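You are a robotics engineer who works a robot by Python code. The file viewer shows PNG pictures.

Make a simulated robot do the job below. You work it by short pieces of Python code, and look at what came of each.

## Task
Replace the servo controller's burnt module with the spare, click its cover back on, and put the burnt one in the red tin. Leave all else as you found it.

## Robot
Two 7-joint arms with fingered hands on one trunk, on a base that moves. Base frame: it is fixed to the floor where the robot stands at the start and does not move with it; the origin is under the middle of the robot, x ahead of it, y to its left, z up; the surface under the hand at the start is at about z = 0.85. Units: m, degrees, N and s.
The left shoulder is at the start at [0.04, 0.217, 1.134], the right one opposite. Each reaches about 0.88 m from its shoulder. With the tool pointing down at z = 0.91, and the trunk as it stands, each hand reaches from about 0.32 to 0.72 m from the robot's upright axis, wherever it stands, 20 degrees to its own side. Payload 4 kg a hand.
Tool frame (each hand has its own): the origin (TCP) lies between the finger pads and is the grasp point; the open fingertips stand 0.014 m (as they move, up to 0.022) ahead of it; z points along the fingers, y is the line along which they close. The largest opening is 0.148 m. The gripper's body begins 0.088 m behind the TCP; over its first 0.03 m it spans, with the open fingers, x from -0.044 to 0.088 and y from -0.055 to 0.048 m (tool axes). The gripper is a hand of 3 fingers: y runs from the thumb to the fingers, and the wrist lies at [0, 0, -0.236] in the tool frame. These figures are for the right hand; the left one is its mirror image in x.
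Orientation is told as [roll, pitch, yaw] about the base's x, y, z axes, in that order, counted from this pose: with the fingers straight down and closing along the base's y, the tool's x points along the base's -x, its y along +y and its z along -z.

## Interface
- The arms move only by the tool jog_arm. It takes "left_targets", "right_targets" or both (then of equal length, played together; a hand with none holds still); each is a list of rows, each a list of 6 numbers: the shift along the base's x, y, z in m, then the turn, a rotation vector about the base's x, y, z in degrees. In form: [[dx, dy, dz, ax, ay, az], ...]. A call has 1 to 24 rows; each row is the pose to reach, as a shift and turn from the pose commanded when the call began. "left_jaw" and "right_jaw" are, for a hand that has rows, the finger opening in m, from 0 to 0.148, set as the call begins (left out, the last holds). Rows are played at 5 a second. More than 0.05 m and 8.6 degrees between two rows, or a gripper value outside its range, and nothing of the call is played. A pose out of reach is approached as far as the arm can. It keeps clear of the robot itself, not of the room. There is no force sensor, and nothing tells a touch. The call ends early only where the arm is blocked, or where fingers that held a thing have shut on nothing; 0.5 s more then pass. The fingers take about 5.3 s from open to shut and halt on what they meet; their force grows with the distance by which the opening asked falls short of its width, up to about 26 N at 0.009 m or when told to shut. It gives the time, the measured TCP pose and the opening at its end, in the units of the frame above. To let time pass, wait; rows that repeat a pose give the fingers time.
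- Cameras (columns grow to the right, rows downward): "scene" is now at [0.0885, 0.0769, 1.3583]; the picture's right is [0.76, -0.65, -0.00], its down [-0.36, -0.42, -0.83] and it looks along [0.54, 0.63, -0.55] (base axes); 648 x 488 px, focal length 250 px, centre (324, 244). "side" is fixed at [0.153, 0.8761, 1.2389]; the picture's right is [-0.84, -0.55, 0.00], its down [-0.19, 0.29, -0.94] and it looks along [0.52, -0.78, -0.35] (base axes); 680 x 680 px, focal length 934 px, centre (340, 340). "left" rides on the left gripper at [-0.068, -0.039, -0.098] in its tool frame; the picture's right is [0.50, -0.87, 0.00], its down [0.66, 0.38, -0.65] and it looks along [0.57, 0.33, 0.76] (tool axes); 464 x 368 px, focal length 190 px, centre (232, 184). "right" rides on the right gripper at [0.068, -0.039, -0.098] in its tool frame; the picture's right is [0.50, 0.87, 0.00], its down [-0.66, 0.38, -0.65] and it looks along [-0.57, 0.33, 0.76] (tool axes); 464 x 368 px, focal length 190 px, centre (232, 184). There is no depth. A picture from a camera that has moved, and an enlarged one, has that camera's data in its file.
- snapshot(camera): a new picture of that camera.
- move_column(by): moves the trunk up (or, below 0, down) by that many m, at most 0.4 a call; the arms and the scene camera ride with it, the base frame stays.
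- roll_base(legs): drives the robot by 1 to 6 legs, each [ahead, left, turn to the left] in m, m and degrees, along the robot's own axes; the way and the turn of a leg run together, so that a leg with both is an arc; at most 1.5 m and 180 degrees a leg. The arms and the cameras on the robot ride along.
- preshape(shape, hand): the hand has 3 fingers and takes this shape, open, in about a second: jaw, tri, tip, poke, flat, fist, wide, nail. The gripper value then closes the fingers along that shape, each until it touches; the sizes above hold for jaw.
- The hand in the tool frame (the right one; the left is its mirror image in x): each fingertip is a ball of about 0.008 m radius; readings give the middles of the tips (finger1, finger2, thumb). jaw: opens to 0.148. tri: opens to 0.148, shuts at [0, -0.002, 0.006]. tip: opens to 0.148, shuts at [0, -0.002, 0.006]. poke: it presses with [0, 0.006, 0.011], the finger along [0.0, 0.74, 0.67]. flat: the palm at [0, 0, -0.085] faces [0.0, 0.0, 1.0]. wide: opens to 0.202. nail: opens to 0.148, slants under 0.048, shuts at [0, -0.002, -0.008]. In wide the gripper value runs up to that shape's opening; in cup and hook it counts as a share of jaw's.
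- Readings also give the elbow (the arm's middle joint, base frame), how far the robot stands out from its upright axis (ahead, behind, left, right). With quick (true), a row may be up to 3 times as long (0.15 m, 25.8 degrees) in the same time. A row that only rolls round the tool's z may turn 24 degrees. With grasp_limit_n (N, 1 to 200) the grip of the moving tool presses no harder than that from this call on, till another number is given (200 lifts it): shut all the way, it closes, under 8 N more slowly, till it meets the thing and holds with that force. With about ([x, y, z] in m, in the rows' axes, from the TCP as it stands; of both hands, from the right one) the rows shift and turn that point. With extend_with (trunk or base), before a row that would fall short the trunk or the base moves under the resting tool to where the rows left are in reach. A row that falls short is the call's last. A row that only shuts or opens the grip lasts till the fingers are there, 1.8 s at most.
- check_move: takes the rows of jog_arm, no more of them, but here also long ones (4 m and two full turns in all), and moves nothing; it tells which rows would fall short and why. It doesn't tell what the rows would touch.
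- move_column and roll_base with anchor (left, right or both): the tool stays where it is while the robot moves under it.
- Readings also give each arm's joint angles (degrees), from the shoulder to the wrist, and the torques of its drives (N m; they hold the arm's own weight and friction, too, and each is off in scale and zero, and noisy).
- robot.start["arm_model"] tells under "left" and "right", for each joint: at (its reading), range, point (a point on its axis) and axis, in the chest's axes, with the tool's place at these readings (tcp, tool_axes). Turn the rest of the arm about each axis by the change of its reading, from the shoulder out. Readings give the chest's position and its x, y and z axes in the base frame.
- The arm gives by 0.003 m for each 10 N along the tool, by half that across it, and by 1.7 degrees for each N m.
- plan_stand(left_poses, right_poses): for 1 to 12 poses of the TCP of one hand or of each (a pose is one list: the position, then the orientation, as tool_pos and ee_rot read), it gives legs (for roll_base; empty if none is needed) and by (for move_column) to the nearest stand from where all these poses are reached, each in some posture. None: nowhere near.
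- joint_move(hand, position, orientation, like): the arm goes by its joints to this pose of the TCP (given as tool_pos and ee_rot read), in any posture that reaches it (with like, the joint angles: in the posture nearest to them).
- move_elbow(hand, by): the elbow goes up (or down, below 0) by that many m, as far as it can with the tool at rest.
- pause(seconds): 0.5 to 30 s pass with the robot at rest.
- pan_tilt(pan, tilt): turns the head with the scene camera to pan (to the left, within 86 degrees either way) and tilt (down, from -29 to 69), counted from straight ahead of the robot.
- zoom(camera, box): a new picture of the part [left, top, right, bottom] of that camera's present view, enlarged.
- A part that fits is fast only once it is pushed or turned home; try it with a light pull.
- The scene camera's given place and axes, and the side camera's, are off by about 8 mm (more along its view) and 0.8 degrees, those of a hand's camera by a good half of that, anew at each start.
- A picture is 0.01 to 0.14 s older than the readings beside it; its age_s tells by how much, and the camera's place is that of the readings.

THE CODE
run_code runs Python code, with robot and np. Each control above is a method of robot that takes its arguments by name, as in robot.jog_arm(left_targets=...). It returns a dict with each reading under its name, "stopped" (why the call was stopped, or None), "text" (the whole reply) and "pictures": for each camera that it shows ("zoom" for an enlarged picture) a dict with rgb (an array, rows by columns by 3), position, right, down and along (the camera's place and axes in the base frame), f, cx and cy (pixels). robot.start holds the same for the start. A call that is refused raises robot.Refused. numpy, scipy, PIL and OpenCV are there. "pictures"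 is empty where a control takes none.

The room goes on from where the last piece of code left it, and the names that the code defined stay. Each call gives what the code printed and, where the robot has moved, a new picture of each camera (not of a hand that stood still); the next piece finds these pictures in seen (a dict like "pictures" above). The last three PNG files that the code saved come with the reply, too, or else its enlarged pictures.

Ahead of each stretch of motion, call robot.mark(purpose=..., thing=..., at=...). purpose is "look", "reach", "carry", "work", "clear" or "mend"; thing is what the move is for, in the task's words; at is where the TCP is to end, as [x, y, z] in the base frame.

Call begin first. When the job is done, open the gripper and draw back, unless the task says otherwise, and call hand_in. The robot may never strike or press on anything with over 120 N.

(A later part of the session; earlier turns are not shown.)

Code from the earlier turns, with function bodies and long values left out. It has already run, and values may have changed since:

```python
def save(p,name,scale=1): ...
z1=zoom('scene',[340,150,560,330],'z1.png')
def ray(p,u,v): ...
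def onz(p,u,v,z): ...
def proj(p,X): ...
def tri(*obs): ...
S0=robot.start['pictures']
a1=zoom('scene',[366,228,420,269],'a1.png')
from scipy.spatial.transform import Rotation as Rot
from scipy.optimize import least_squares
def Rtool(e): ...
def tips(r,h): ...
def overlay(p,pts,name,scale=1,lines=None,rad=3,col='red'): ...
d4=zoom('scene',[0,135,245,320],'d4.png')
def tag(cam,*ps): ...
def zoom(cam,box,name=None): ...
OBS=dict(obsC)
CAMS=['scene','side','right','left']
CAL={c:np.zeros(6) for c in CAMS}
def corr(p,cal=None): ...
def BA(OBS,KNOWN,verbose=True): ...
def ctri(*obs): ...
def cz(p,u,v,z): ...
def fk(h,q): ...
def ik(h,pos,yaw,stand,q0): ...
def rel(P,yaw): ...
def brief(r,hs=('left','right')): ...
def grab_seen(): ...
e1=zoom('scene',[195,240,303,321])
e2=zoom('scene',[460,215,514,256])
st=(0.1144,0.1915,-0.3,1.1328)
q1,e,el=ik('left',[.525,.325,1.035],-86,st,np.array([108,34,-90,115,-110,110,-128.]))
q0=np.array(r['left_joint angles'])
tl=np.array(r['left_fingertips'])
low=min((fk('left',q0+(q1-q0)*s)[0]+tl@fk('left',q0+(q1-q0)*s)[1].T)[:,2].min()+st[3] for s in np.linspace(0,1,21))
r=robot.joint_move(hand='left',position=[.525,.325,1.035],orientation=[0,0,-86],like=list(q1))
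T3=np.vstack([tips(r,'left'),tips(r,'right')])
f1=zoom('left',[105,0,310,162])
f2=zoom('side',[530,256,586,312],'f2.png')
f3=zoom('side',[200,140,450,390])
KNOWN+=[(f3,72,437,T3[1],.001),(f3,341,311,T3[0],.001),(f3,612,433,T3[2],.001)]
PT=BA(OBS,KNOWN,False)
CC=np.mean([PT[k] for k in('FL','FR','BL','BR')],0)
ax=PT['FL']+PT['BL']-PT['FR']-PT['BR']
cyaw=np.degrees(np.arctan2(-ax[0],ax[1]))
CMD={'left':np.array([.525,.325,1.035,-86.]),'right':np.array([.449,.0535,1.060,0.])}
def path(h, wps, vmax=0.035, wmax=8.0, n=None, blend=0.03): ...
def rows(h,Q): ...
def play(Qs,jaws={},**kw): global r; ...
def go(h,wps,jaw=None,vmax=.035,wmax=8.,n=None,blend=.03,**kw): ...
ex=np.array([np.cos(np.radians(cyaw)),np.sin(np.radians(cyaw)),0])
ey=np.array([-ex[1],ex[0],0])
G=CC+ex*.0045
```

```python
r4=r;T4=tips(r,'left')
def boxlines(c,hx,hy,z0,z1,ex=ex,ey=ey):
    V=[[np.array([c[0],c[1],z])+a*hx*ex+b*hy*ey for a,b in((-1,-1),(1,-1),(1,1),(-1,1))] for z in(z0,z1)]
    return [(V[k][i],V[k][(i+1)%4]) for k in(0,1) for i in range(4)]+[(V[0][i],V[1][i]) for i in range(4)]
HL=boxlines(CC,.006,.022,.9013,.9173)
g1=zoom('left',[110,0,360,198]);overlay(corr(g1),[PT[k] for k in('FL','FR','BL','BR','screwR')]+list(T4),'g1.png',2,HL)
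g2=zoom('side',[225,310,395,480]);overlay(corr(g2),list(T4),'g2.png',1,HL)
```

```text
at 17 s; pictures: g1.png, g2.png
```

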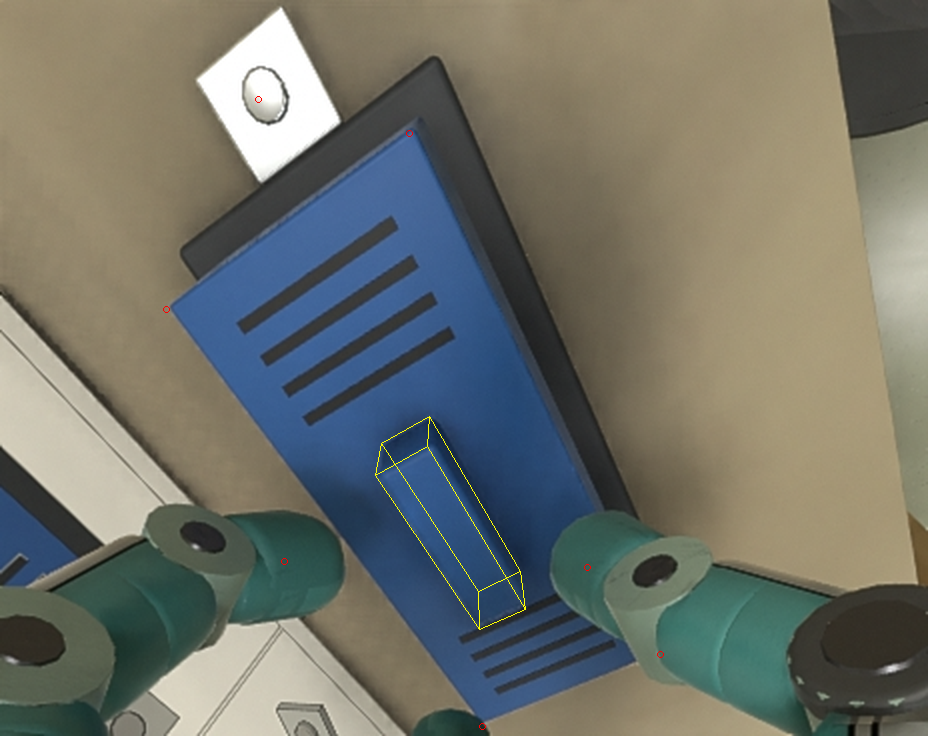

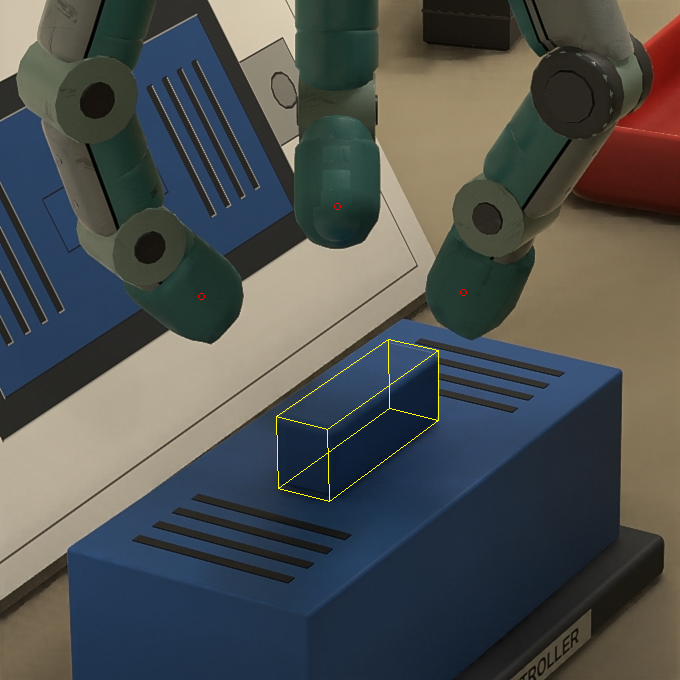

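```python
robot.mark(purpose='reach',thing="servo controller's cover",at=[float(G[0]),float(G[1]),.9185])
go('left',[[G[0],G[1]-.0004,.9187,cyaw-90]],jaw=.034,vmax=.015);brief(r,['left'])
go('left',[CMD['left']],jaw=0.0,n=1);brief(r,['left'])
rG=r;COVER=CMD['left'].copy()
h1=zoom('left',[110,0,360,198]);save(h1,'h1.png',2)
h2=zoom('side',[220,350,410,540],'h2.png')
h3=zoom('scene',[195,240,303,321],'h3.png')
```

```text
t 17.9 stopped None
left [0.5511, 0.315, 0.9176] [-0.1, 0.1, -85.9] gap 0.0353 tips [[-0.0206, 0.0119, 0.0051], [0.0213, 0.0121, 0.0049], [0.0002, -0.0243, 0.0054]]
   q [98.8, 33.1, -97.4, 114.0, -116.2, 102.2, -127.6] tau [16.37, -0.68, 5.89, -0.88, 0.17, -0.03, 0.09] elbow [0.4675, 0.5816, 1.1793]
base [0.1099, 0.1905, -0.3] chest [0.1154, 0.1899, 1.1338]
t 20.2 stopped None
left [0.5519, 0.3142, 0.917] [0.0, 0.1, -85.8] gap 0.0171 tips [[-0.0082, 0.0072, 0.0031], [0.0032, 0.007, 0.0051], [-0.0006, -0.0162, 0.0046]]
   q [98.8, 33.1, -97.5, 114.0, -116.4, 102.2, -127.4] tau [16.92, -1.19, 6.93, 0.01, 0.94, 0.15, 0.06] elbow [0.4675, 0.5816, 1.1793]
base [0.1099, 0.1905, -0.3] chest [0.1152, 0.1893, 1.1332]
at 20 s; pictures: scene, left, side, h1.png, h2.png, h3.png
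```

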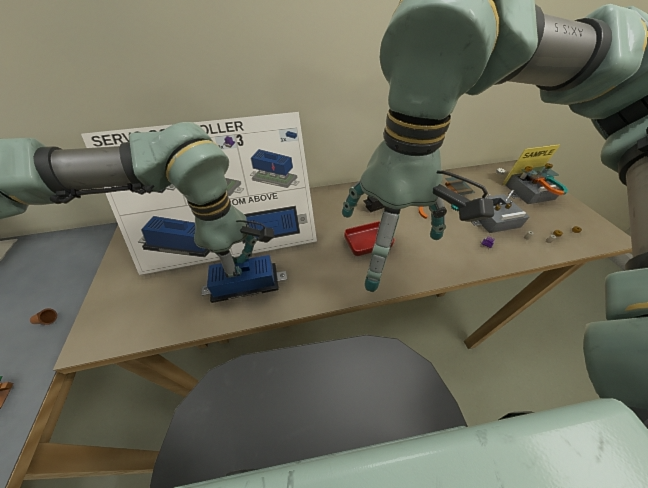

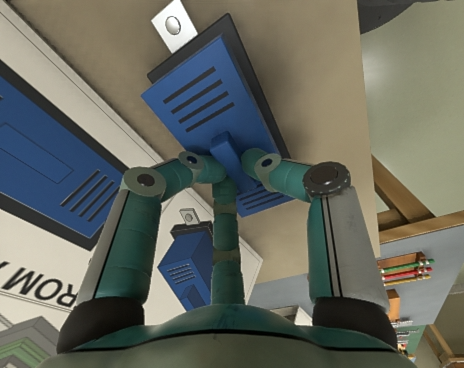

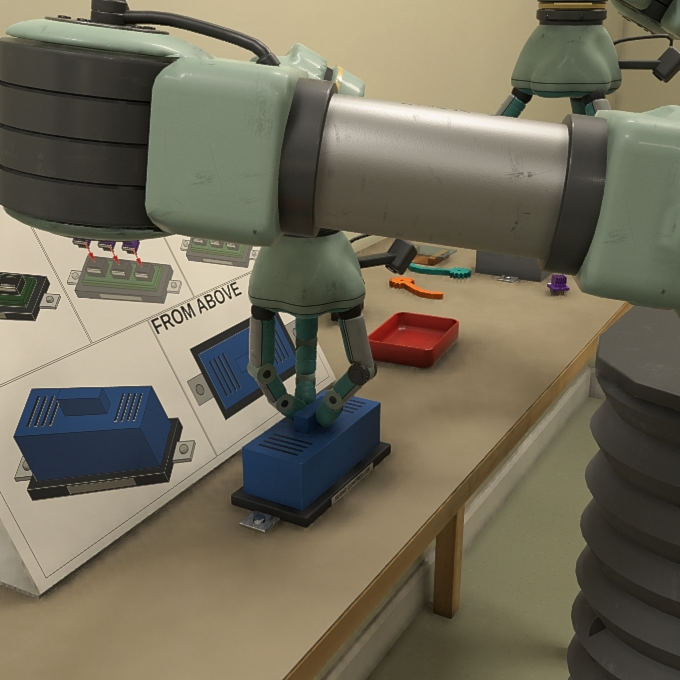

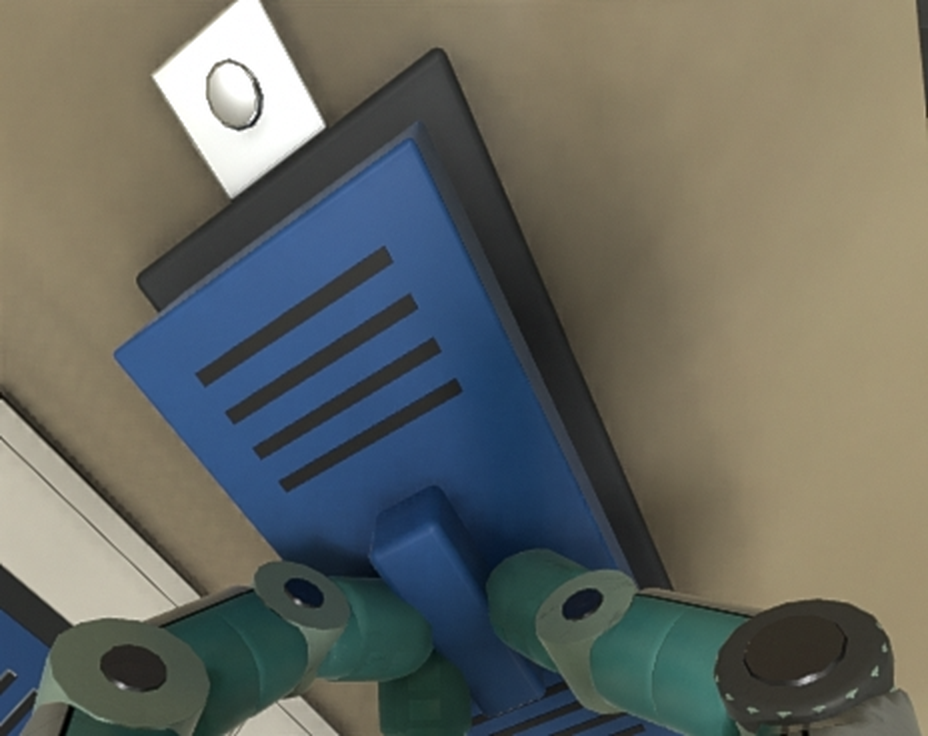

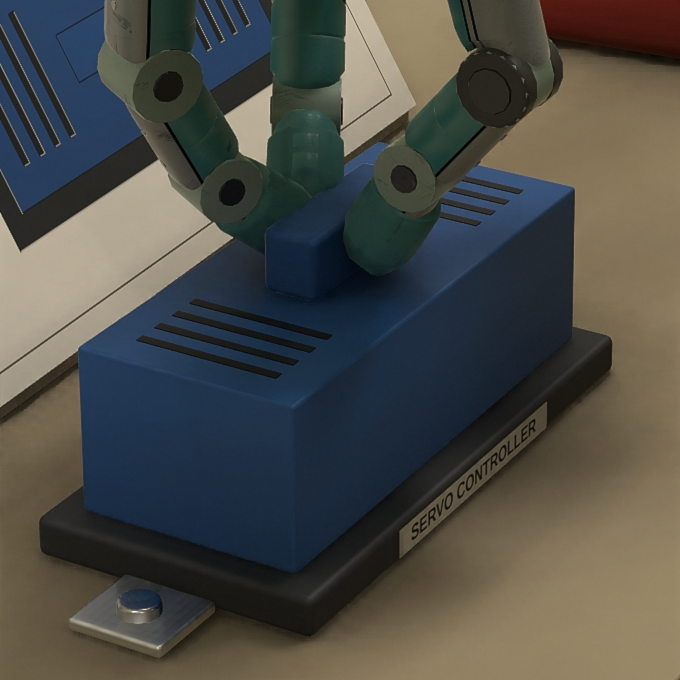

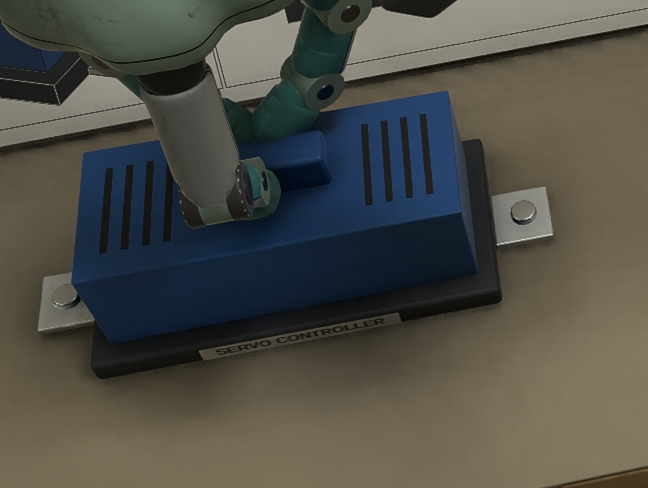

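```python
robot.mark(purpose='work',thing="servo controller's cover",at=[float(COVER[0]),float(COVER[1]),float(COVER[2]+.025)])
go('left',[COVER+[0,0,.025,0]],vmax=.005);brief(r,['left'])
i1=zoom('left',[110,0,360,198]);save(i1,'i1.png',2)
i2=zoom('side',[220,350,410,540],'i2.png')
```

```text
STOPPED t: 22.5
left_tool_pos: [0.5497, 0.3141, 0.9422]
left_ee_rot: [-0.1, 0.1, -85.9]
left_finger_gap: 0.0015
left_shape: jaw
left_fingertips: [[-0.0088, 0.0047, 0.0061], [0.0053, 0.0015, 0.0074], [-0.0001, -0.0118, 0.0058]]
left_joint angles: [101.7, 33.1, -96.4, 113.6, -113.9, 104.2, -129.0]
left_joint torques: [17.12, -0.77, 6.05, -1.24, 0.26, 0.06, 0.05]
left_elbow: [0.4676, 0.5805, 1.1945]
right_tool_pos: [0.4488, 0.0534, 1.0596]
right_ee_rot: [-0.1, 0.2, -0.1]
right_finger_gap: 0.1481
right_shape: jaw
right_fingertips: [[0.0702, 0.0409, 0.0057], [-0.0717, 0.041, 0.0064], [-0.0003, -0.0814, 0.0061]]
right_joint angles: [109.4, 36.3, -77.5, 127.6, -105.0, 122.3, 143.0]
right_joint torques: [12.85, -0.16, 5.21, -2.78, -0.17, 0.06, -0.04]
right_elbow: [0.4411, -0.2173, 1.2436]
left joints allow a turn about the tool's z of: [40.0, -330.0]
trunk travel left (down, up): [-0.304, 0.202]
robot x, y, heading: [0.1099, 0.1905, -0.3]
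stands out: [0.502, 0.276, 0.456, 0.478]
chest position: [0.1152, 0.1902, 1.1334]
chest axes: [[1.0, 0.0, -0.0044], [0.0, 1.0, 0.0001], [0.0044, -0.0001, 1.0]]
head pan, tilt: [-10.0, 47.9]
stopped in row 7 (left hand): the held thing left the tool; the commanded pose is now the measured one
t 22.5 stopped stopped in row 7 (left hand): the held thing left the tool; the commanded pose is now the measured one
left [0.5497, 0.3141, 0.9422] [-0.1, 0.1, -85.9] gap 0.0015 tips [[-0.0088, 0.0047, 0.0061], [0.0053, 0.0015, 0.0074], [-0.0001, -0.0118, 0.0058]]
   q [101.7, 33.1, -96.4, 113.6, -113.9, 104.2, -129.0] tau [17.12, -0.77, 6.05, -1.24, 0.26, 0.06, 0.05] elbow [0.4676, 0.5805, 1.1945]
base [0.1099, 0.1905, -0.3] chest [0.1152, 0.1902, 1.1334]
at 22 s; pictures: scene, left, side, i1.png, i2.png
```

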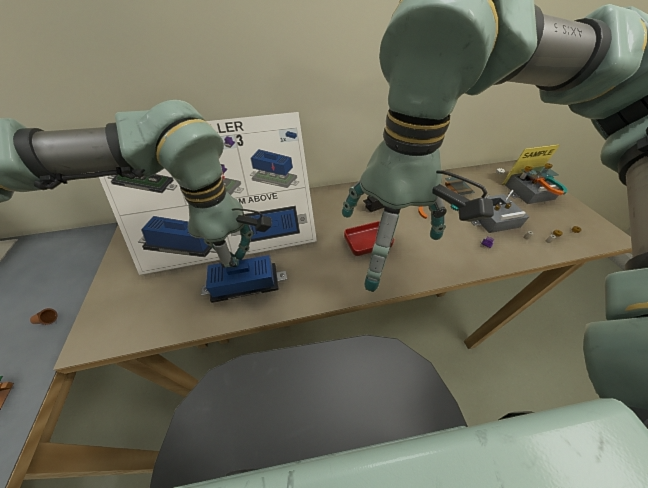

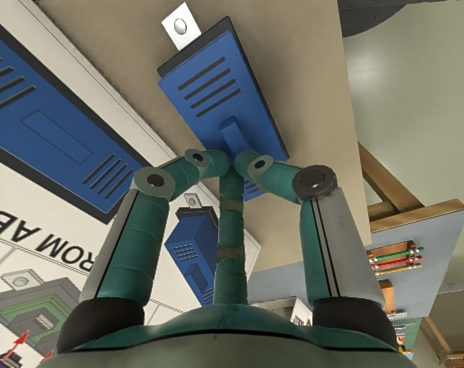

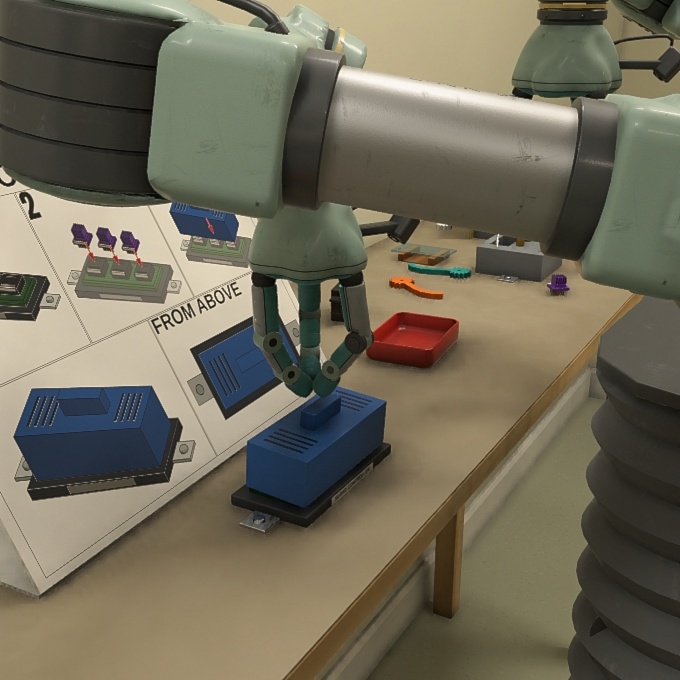

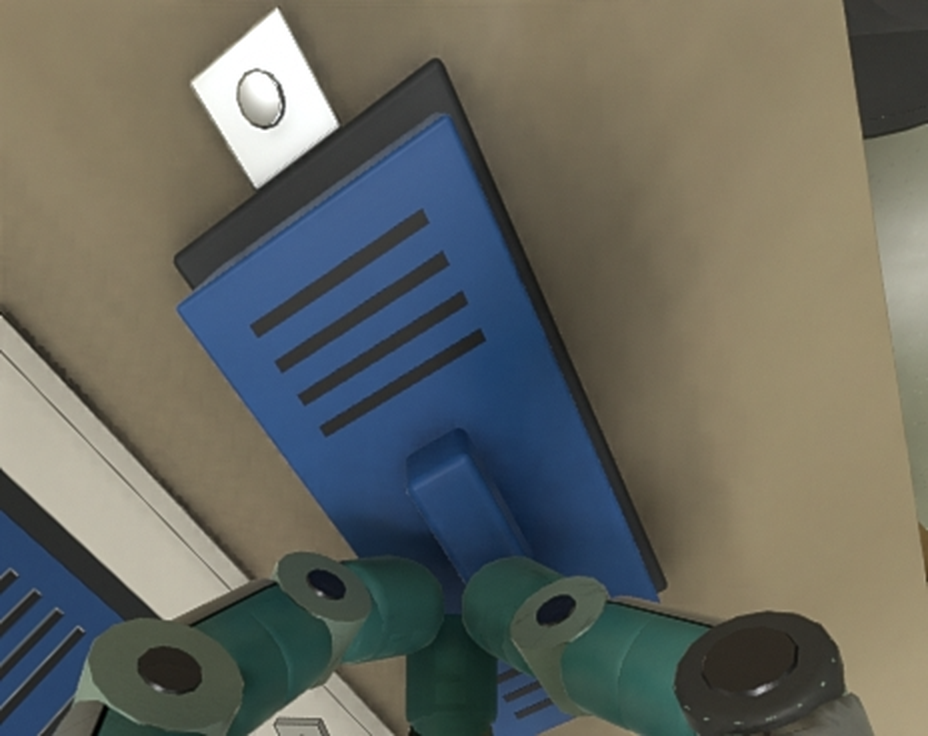

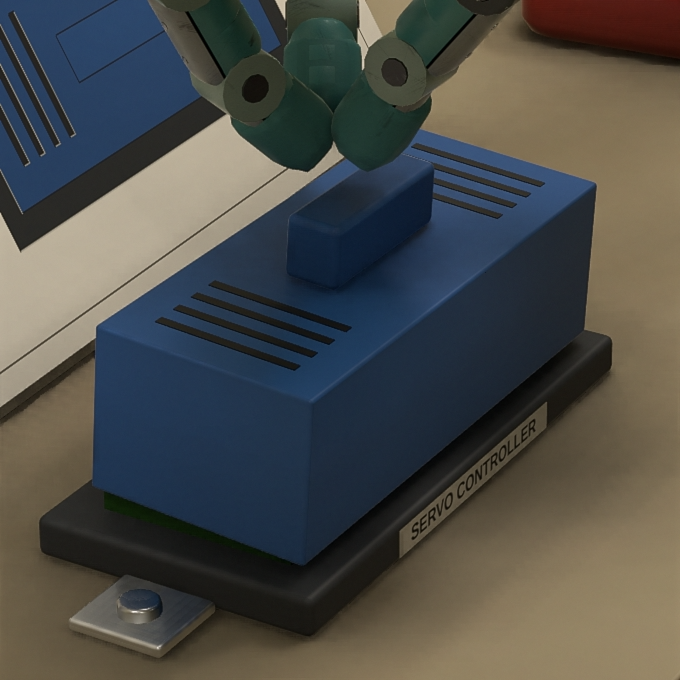

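```python
CMD['left']=np.array(list(r['left_tool_pos'])+[CMD['left'][3]])
i3=zoom('scene',[195,240,303,321],'i3.png')
HX,HY=.0274,.0644
CM={'FL':[-HX,HY,0],'FR':[-HX,-HY,0],'BL':[HX,HY,0],'BR':[HX,-HY,0],'FLb':[-HX,HY,-.04],'BLb':[HX,HY,-.04],'FRb':[-HX,-HY,-.04]}
def fitpose(model,obs,x0,free=range(6),verbose=True):
    x0=np.array(x0,float);free=list(free);qs=[corr(p) for n,p,u,v in obs]
    def full(y):
        x=x0.copy();x[free]=y;return x
    def f(y):
        x=full(y);R=Rot.from_euler('xyz',x[3:],degrees=True).as_matrix();out=[]
        for (n,p,u,v),q in zip(obs,qs):
            X=x[:3]+R@np.array(model[n] if isinstance(n,str) else n);out+=list((proj(q,X)-[u,v])*((X-q['position'])@q['along'])/q['f']*1000)
        return np.array(out)
    s=least_squares(f,x0[free],x_scale=np.array([.001]*3+[1]*3)[free])
    if verbose: print('fit',full(s.x),'res mm',np.round(s.fun,1))
    return full(s.x)
x0=list(CC)+[0,0,cyaw]
seat_side=fitpose(CM,[('FL',h2,296,407),('FR',h2,574,187),('BL',h2,79,347),('BR',h2,380,143),('FLb',h2,296,573),('BLb',h2,85,511),('FRb',h2,571,340)],x0)
now=fitpose(CM,[('FL',i2,312,402),('FR',i2,596,182),('BL',i2,97,326),('FLb',i2,303,566),('BLb',i2,92,487),('FRb',i2,583,334)],x0)
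now2=fitpose(CM,[('FL',i2,312,402),('FR',i2,596,182),('BL',i2,97,326),('FLb',i2,303,566),('BLb',i2,92,487),('FRb',i2,583,334),('FR',i1,222,60),('BR',i1,90,154)],x0)
```

```text
fit [ 0.5431  0.3174  0.9033  0.409  -0.3235  4.0292] res mm [-0.2 -0.1  0.3  0.4  0.1  0.  -0.4  0.1  0.1  0.2 -0.  -0.2  0.2 -0.4]
fit [ 0.5374  0.3179  0.9081  0.4429 -3.9896  3.4614] res mm [ 0.1 -0.2  0.1  0.5 -0.2  0.   0.1  0.1 -0.1  0.   0.  -0.5]
fit [ 0.5407  0.3132  0.905   0.299  -3.7949  3.0776] res mm [-0.2 -0.1 -0.   0.9  0.1  0.2 -0.1 -0.2  0.4 -0.1  0.1 -0.4  0.4 -0.1
 -0.6  0.5]
at 22 s; pictures: i3.png
```

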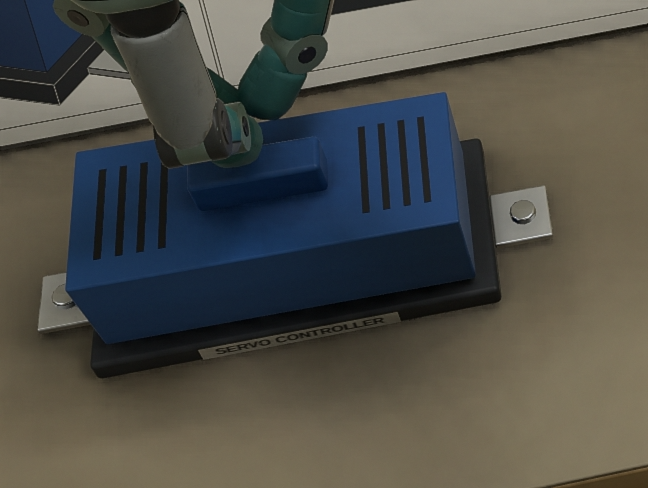

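```python
def P6(q): q=list(q);return np.array(q+[0.]*(6-len(q)),float)
for h in CMD: CMD[h]=P6(CMD[h])
def Rq(q): return Rot.from_rotvec([q[4],q[5],0],degrees=True)*Rot.from_euler('z',q[3],degrees=True)
def path(h,wps,vmax=.035,wmax=8.,n=None,blend=0.03):
    P=[CMD[h].copy()]+[P6(w) for w in wps]
    pts=[P[0]]
    for i in range(1,len(P)-1):
        a,b,c=P[i-1],P[i],P[i+1]
        la=np.linalg.norm((b-a)[:3]);lc=np.linalg.norm((c-b)[:3])
        s=b+(a-b)*min(.5,blend/max(la,1e-6));e=b+(c-b)*min(.5,blend/max(lc,1e-6))
        pts+=[(1-t)**2*s+2*t*(1-t)*b+t*t*e for t in np.linspace(0,1,9)]
    pts=np.array(pts+[P[-1]]);d=np.diff(pts,axis=0)
    L=np.r_[0,np.cumsum(np.maximum(np.linalg.norm(d[:,:3],axis=1)/vmax,np.linalg.norm(d[:,3:],axis=1)/wmax)+1e-9)]
    prof=lambda n: np.minimum(1,np.minimum(np.arange(1,n+1),np.arange(n,0,-1))/2.5)
    if n is None:
        n=1
        while prof(n).sum()<L[-1]: n+=1
    s=np.cumsum(prof(n));s=s/s[-1]*L[-1]
    return np.stack([np.interp(s,L,pts[:,k]) for k in range(6)],1)
def rows(h,Q): return [[*map(float,(q-CMD[h])[:3]),*map(float,(Rq(q)*Rq(CMD[h]).inv()).as_rotvec(degrees=True))] for q in Q]
now3=fitpose(CM,[('FL',i2,312,402),('FR',i2,596,182),('BL',i2,97,326),('FLb',i2,303,566),('BLb',i2,92,487),('FRb',i2,583,334),('FL',i3,66,290),('FR',i3,458,221),('BL',i3,77,153),('BR',i3,446,92)],x0)
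tilt=-3.7*ey
Rc=Rot.from_rotvec(tilt,degrees=True)*Rot.from_euler('z',now3[5],degrees=True)
Gp=now3[:3]+Rc.apply([.0115,0,-.008])
GB=np.array([*Gp,now3[5]-90,tilt[0],tilt[1]]);print(GB)
robot.mark(purpose='mend',thing="servo controller's cover",at=list(map(float,Gp)))
up=np.r_[Rc.apply([0,0,1]),0,0,0]
go('left',[GB+up*.034],jaw=.104,n=12);brief(r,['left'])
if r['left_finger_gap']>.095:
    go('left',[GB],vmax=.015);brief(r,['left'])
j2=zoom('side',[220,350,410,540],'j2.png')
j3=zoom('scene',[195,240,303,321],'j3.png')
```

```text
fit [ 0.5407  0.3136  0.9055  0.1688 -3.8741  3.2276] res mm [-0.3 -0.2 -0.4  0.5 -0.1  0.1 -0.2 -0.3  0.2 -0.2 -0.2 -0.9  0.3  0.2
  0.1  0.3  0.1  0.2 -0.3  0.6]
[  0.5527   0.3142   0.8982 -86.7724   0.2481  -3.6917]
t 25.3 stopped None
left [0.5518, 0.3145, 0.9336] [3.5, 0.2, -86.3] gap 0.1028 tips [[-0.0522, 0.0299, 0.0057], [0.0526, 0.0287, 0.0055], [-0.0005, -0.0599, 0.0056]]
   q [101.0, 33.6, -97.1, 116.9, -117.8, 102.4, -125.5] tau [16.1, -0.12, 5.9, -0.9, 0.14, -0.05, 0.08] elbow [0.465, 0.5853, 1.1878]
base [0.1099, 0.1905, -0.3] chest [0.1151, 0.1902, 1.1334]
t 26.6 stopped None
left [0.5529, 0.3136, 0.8996] [3.5, 0.2, -86.3] gap 0.1028 tips [[-0.0522, 0.0299, 0.0057], [0.0526, 0.0287, 0.0055], [-0.0005, -0.0599, 0.0056]]
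   q [97.4, 33.4, -99.0, 116.8, -121.0, 99.4, -123.7] tau [16.18, -0.66, 5.85, -0.97, 0.12, -0.05, 0.08] elbow [0.4679, 0.5833, 1.1713]
base [0.1099, 0.1905, -0.3] chest [0.1152, 0.1902, 1.1334]
at 27 s; pictures: scene, left, side, j2.png, j3.png
```

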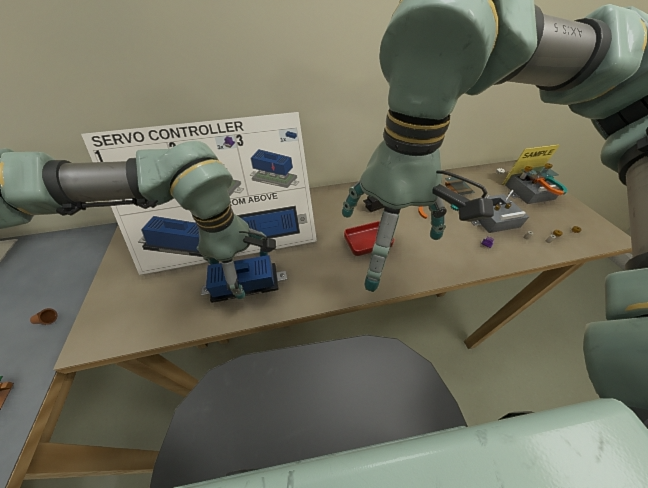

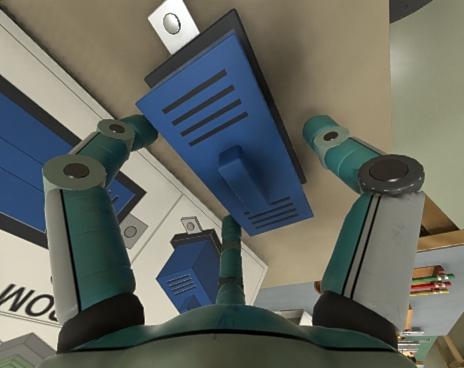

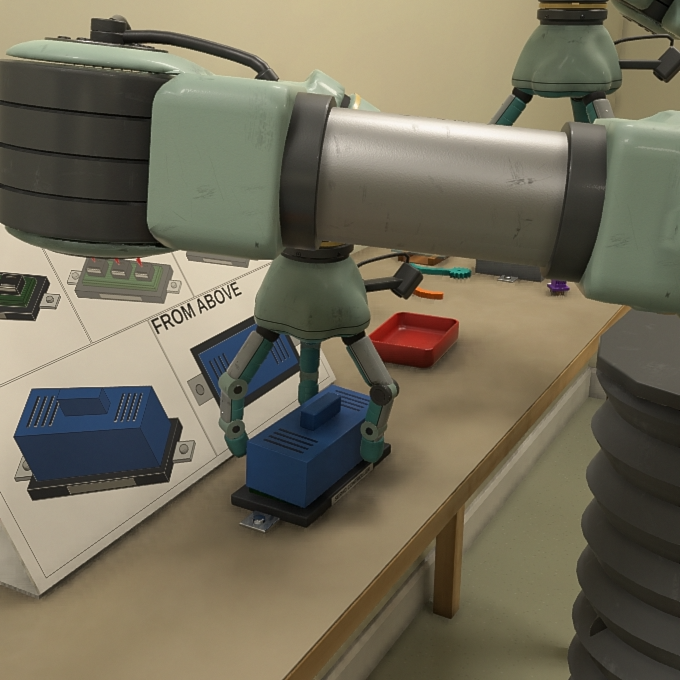

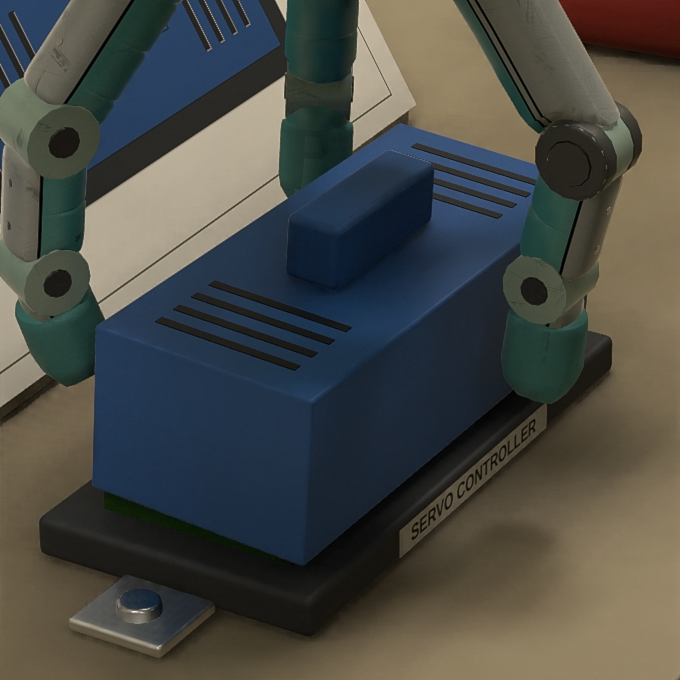

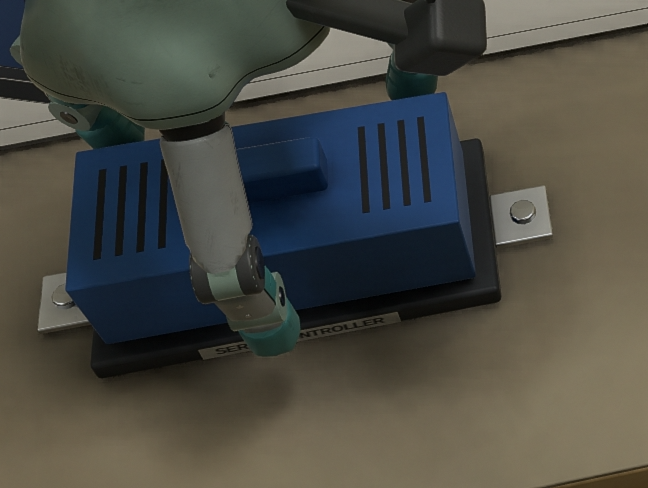

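```python
go('left',[CMD['left']],jaw=0.0,n=1,grasp_limit_n=12);brief(r,['left'])
k2=zoom('side',[220,350,410,540],'k2.png')
k3=zoom('scene',[195,240,303,321],'k3.png')
```

```text
t 29.3 stopped None
left [0.553, 0.3136, 0.8994] [3.5, 0.2, -86.3] gap 0.0674 tips [[-0.0255, 0.0185, 0.0042], [0.027, 0.0189, 0.0037], [0.0003, -0.0484, 0.006]]
   q [97.4, 33.4, -99.0, 116.8, -121.1, 99.4, -123.6] tau [16.91, -0.41, 6.14, -0.76, 0.21, 0.04, 0.05] elbow [0.4679, 0.5833, 1.1713]
base [0.1099, 0.1905, -0.3] chest [0.1152, 0.1902, 1.1334]
at 29 s; pictures: scene, left, side, k2.png, k3.png
```

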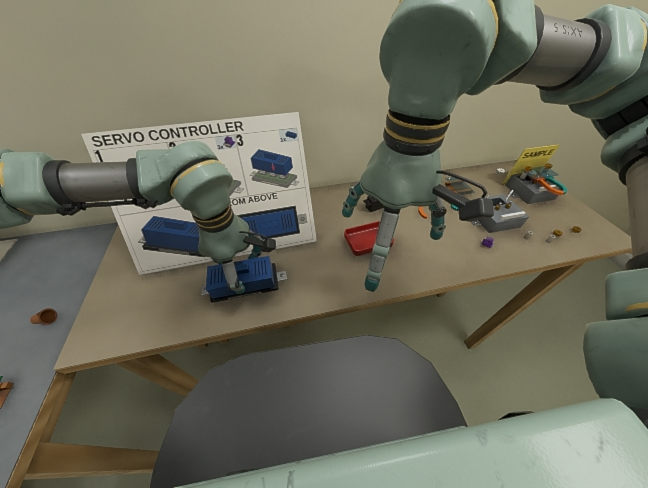

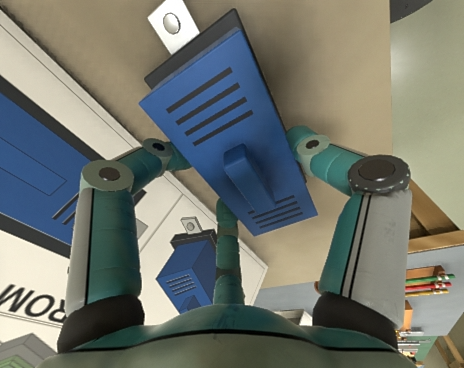

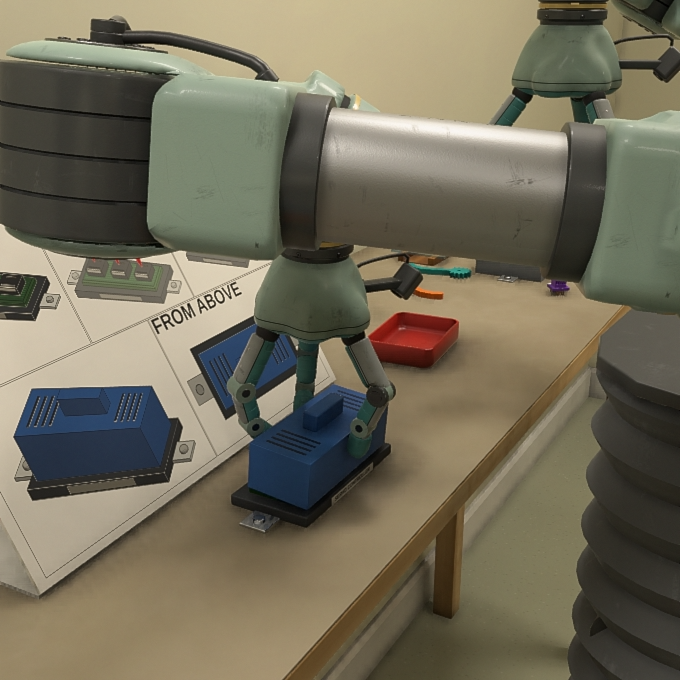

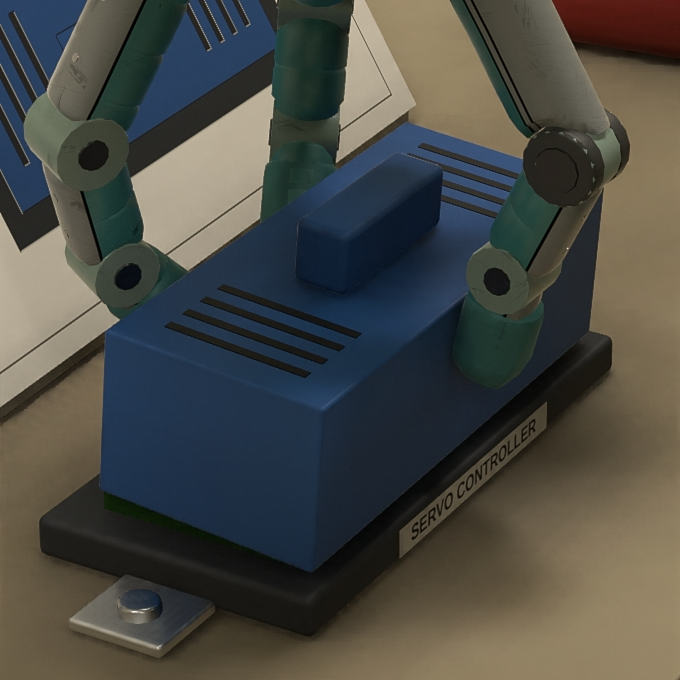

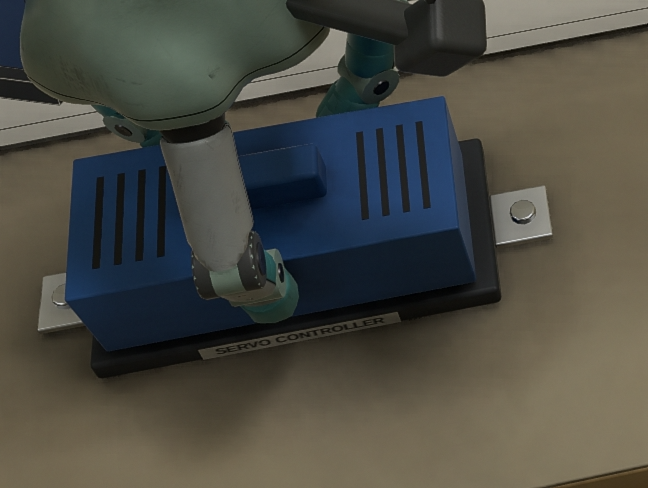

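```python
c=CMD['left'].copy()
top=np.array([c[0]+.005,c[1],.975,cyaw-90,0,0])
robot.mark(purpose='carry',thing="servo controller's cover",at=list(map(float,top[:3])))
go('left',[top],vmax=.015);brief(r,['left'])
l1=zoom('left',[110,0,400,260]);save(l1,'l1.png',2)
l2=zoom('side',[210,300,450,540],'l2.png')
l3=zoom('side',[250,410,380,540],'l3.png')
rL=r
```

```text
t 31.3 stopped None
left [0.5561, 0.3136, 0.9752] [-0.1, 0.2, -86.0] gap 0.0657 tips [[-0.0242, 0.0186, 0.0041], [0.0234, 0.0171, 0.0037], [0.0003, -0.0484, 0.006]]
   q [105.9, 32.6, -96.2, 110.6, -110.4, 106.4, -132.6] tau [17.41, -1.19, 5.86, -1.93, 0.28, 0.17, 0.01] elbow [0.4604, 0.5768, 1.2188]
base [0.1099, 0.1905, -0.3] chest [0.1152, 0.1901, 1.1333]
at 31 s; pictures: scene, left, side, l1.png, l2.png, l3.png
```

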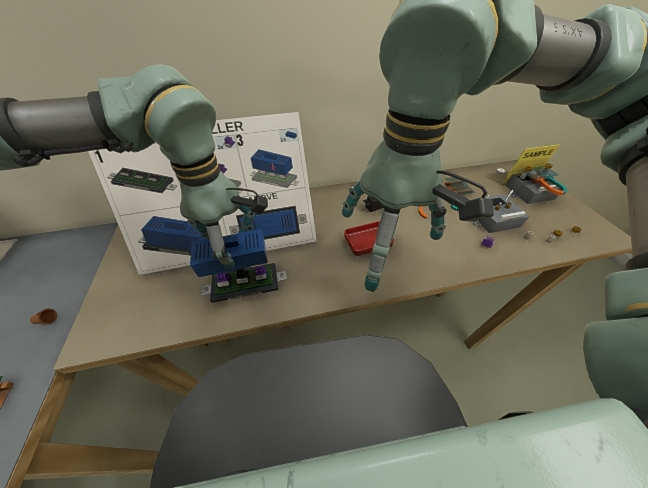

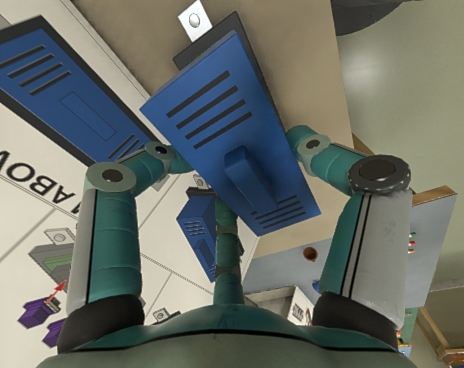

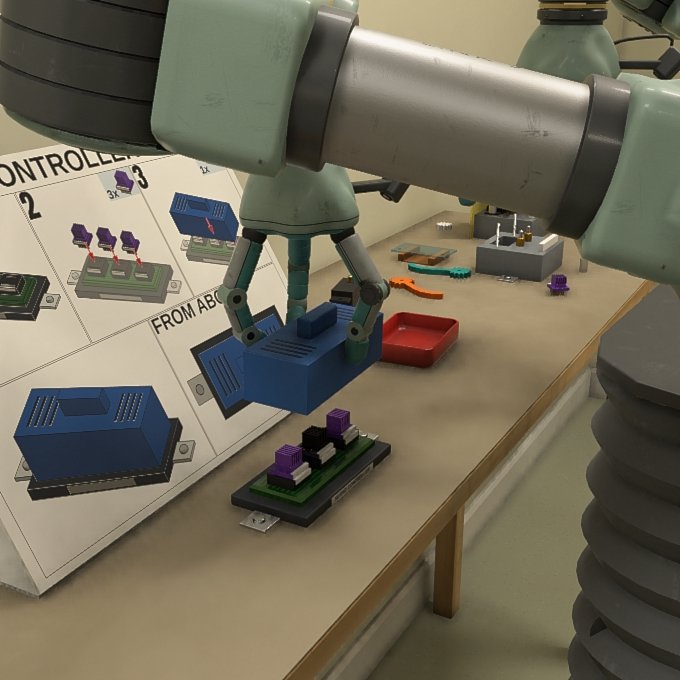

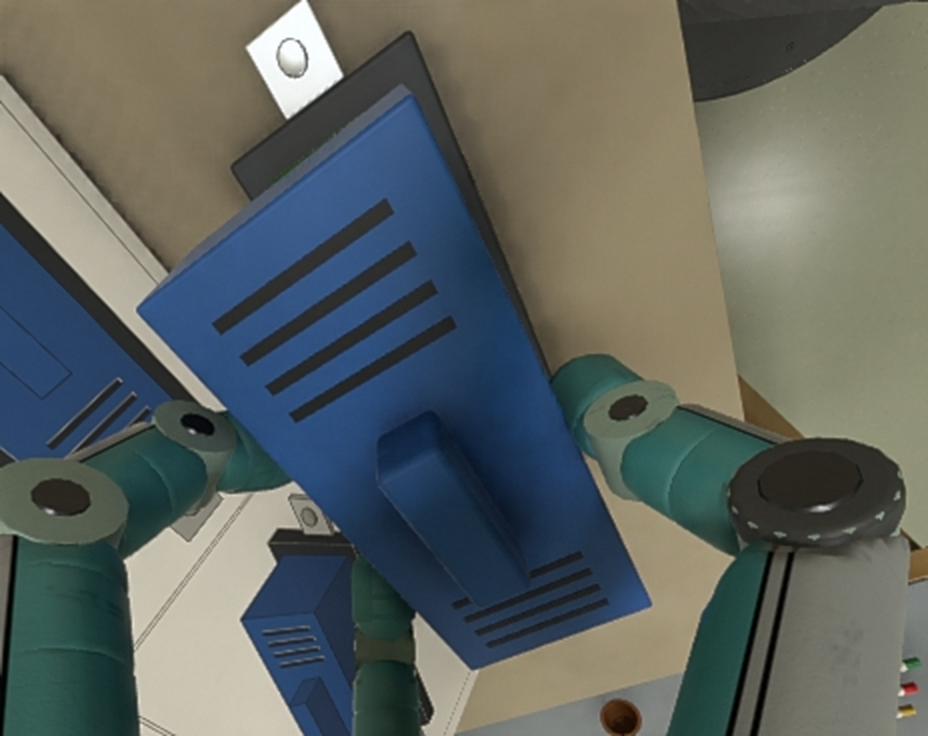

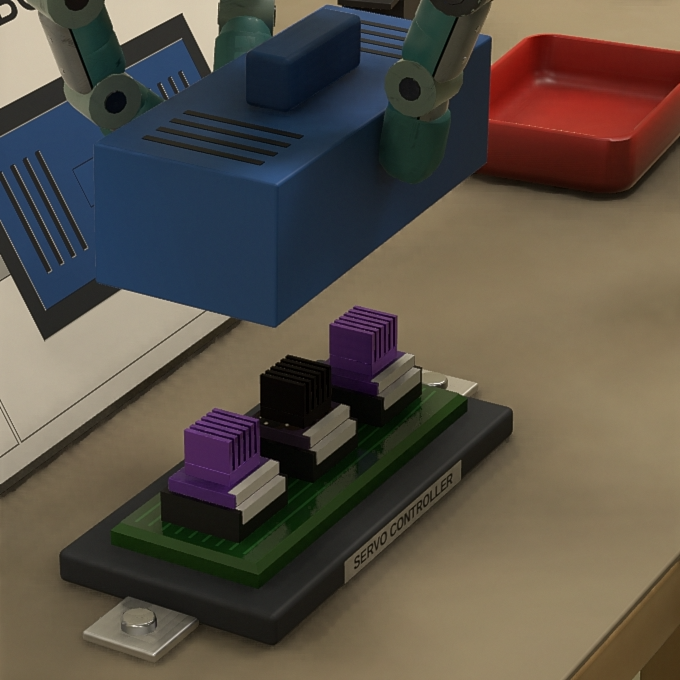

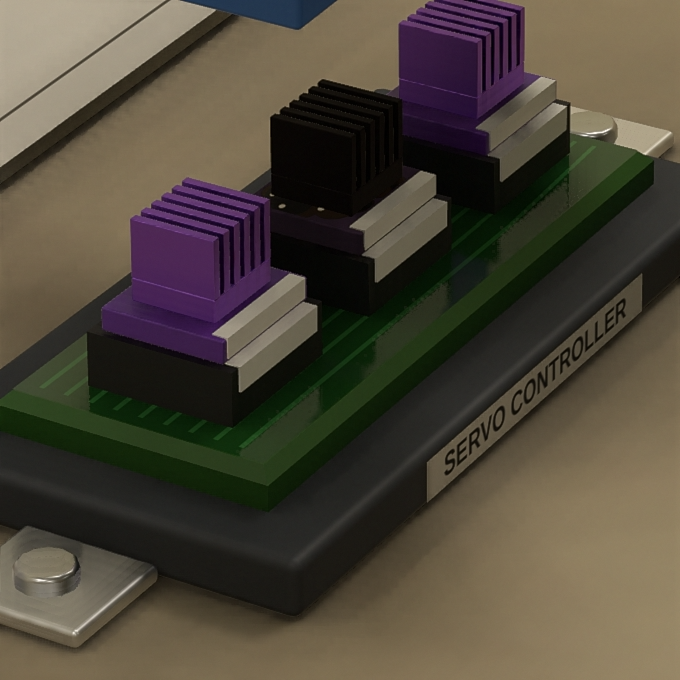

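```python
m1=zoom('scene',[207,252,279,306],'m1.png')
def segdist(a,b,c,d):
    t=np.linspace(0,1,60)[:,None];A=a+(b-a)*t;B=c+(d-c)*t
    return np.linalg.norm(A[:,None]-B[None],axis=2).min()
cs=corr(S0['side'])['position'];tg=np.array([.546,.314,.90]);off=np.array([st[0],st[1],st[3]])
for P,yw in [([.55,.53,.99],-80),([.56,.53,1.01],-80),([.57,.55,1.0],-75),([.58,.55,1.0],-65),([.56,.56,1.02],-70)]:
    q,e,el=ik('left',P,yw,st,np.array(r['left_joint angles']));pts=fk('left',q)[2]+off;P=np.array(P)
    d=np.array([np.cos(np.radians(yw)),np.sin(np.radians(yw)),0]);cc=P+[-.015,0,-.012]
    print(P,np.round(q),np.round(el,2),'upper',round(segdist(cs,tg,pts[1],pts[3]),3),'fore',round(segdist(cs,tg,pts[3],pts[5]),3),'hand',round(segdist(cs,tg,pts[5],P),3),'cover',round(segdist(cs,tg,cc-d*.064,cc+d*.064),3))
for z in (.892,.894,.896):
    print(z,[cz(l3,*uv,z) for uv in [(131,217),(216,238),(270,196),(185,178)]],[cz(l3,*uv,z) for uv in [(271,116),(353,135),(403,96),(321,79)]],[cz(l3,*uv,z) for uv in [(399,20),(479,38)]])
```

```text
[0.55 0.53 0.99] [ 114.   62. -105.  109. -114.  112. -160.] [0.34 0.71 1.21] upper 0.085 fore 0.103 hand 0.128 cover 0.09
[0.56 0.53 1.01] [ 116.   60. -106.  106. -113.  115. -163.] [0.34 0.71 1.22] upper 0.096 fore 0.116 hand 0.138 cover 0.103
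[0.57 0.55 1.  ] [ 115.   61. -107.  103. -114.  114. -162.] [0.34 0.71 1.21] upper 0.09 fore 0.109 hand 0.156 cover 0.124
[0.58 0.55 1.  ] [ 114.   59. -106.  100. -115.  114. -153.] [0.35 0.7  1.21] upper 0.092 fore 0.113 hand 0.165 cover 0.143
[0.56 0.56 1.02] [ 118.   62. -107.  103. -115.  118. -160.] [0.33 0.71 1.22] upper 0.091 fore 0.107 hand 0.155 cover 0.13
0.892 [array([0.5543, 0.3574, 0.892 ]), array([0.5394, 0.3559, 0.892 ]), array([0.5406, 0.3402, 0.892 ]), array([0.5552, 0.3424, 0.892 ])] [array([0.5567, 0.3175, 0.892 ]), array([0.5419, 0.3159, 0.892 ]), array([0.5432, 0.3   , 0.892 ]), array([0.5578, 0.3021, 0.892 ])] [array([0.5599, 0.2766, 0.892 ]), array([0.545 , 0.2752, 0.892 ])]
0.894 [array([0.5519, 0.3605, 0.894 ]), array([0.5371, 0.359 , 0.894 ]), array([0.5383, 0.3434, 0.894 ]), array([0.5528, 0.3456, 0.894 ])] [array([0.5543, 0.3208, 0.894 ]), array([0.5396, 0.3193, 0.894 ]), array([0.5409, 0.3035, 0.894 ]), array([0.5554, 0.3055, 0.894 ])] [array([0.5575, 0.2802, 0.894 ]), array([0.5426, 0.2788, 0.894 ])]
0.896 [array([0.5495, 0.3636, 0.896 ]), array([0.5347, 0.3621, 0.896 ]), array([0.536 , 0.3465, 0.896 ]), array([0.5504, 0.3487, 0.896 ])] [array([0.5519, 0.3241, 0.896 ]), array([0.5373, 0.3226, 0.896 ]), array([0.5385, 0.3069, 0.896 ]), array([0.553 , 0.3089, 0.896 ])] [array([0.555 , 0.2837, 0.896 ]), array([0.5403, 0.2823, 0.896 ])]
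at 31 s; pictures: m1.png
```

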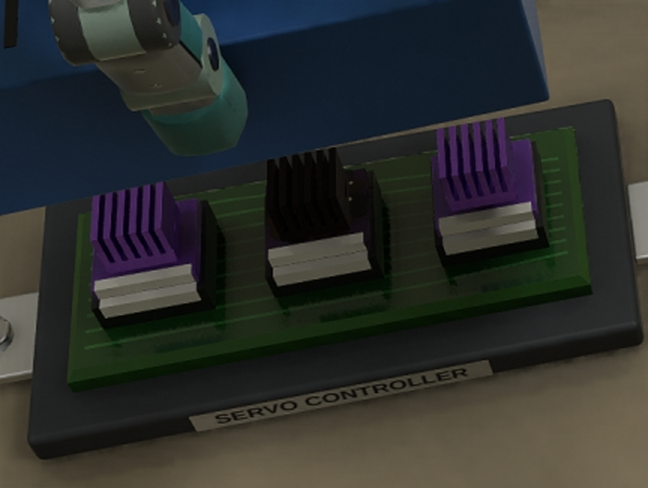

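```python
M=np.array([CC[0],CC[1],.893])
Gm=M-ex*.0025
robot.mark(purpose='reach',thing='burnt module',at=[float(Gm[0]),float(Gm[1]),.893])
QR=path('right',[[Gm[0],Gm[1],.99,cyaw+90],[Gm[0],Gm[1],.93,cyaw+90]],vmax=.028,blend=.04)
n=len(QR)
QL=path('left',[[.56,.53,1.0,-80]],n=n-5);QL=np.vstack([QL]+[QL[-1:]]*5)
print(n,robot.check_move(left_targets=rows('left',QL),right_targets=rows('right',QR))['text'])
play({'left':QL,'right':QR},{'right':.034});brief(r)
rM=r
```

```text
15 every row is in reach
left fingertips at the last pose, as now bent (base frame): [[0.584, 0.509, 0.997], [0.574, 0.557, 0.997], [0.514, 0.521, 0.995]]
right fingertips at the last pose, as now bent (base frame): [[0.506, 0.241, 0.926], [0.496, 0.383, 0.925], [0.624, 0.32, 0.926]]
t 35.7 stopped None
left [0.5604, 0.5292, 0.9998] [-0.1, 0.3, -79.6] gap 0.0664 tips [[-0.0246, 0.0183, 0.0045], [0.0249, 0.0172, 0.0036], [-0.0001, -0.049, 0.0062]]
   q [116.8, 59.2, -106.7, 106.9, -112.8, 113.3, -160.9] tau [13.34, -5.17, 6.33, -1.57, 0.3, 0.09, 0.09] elbow [0.3416, 0.7058, 1.2202]
right [0.5426, 0.3156, 0.9314] [0.2, -0.1, 93.7] gap 0.0341 tips [[0.0203, 0.0118, 0.0055], [-0.0205, 0.0122, 0.0064], [-0.0002, -0.0256, 0.0056]]
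   q [100.6, -5.2, -96.8, 85.4, -109.6, 99.9, 54.8] tau [16.85, 2.73, 6.79, -1.11, -0.14, 0.08, -0.13] elbow [0.5068, 0.038, 1.1989]
base [0.1099, 0.1905, -0.3] chest [0.1155, 0.1912, 1.1337]
at 36 s; pictures: scene, right, left, side
```

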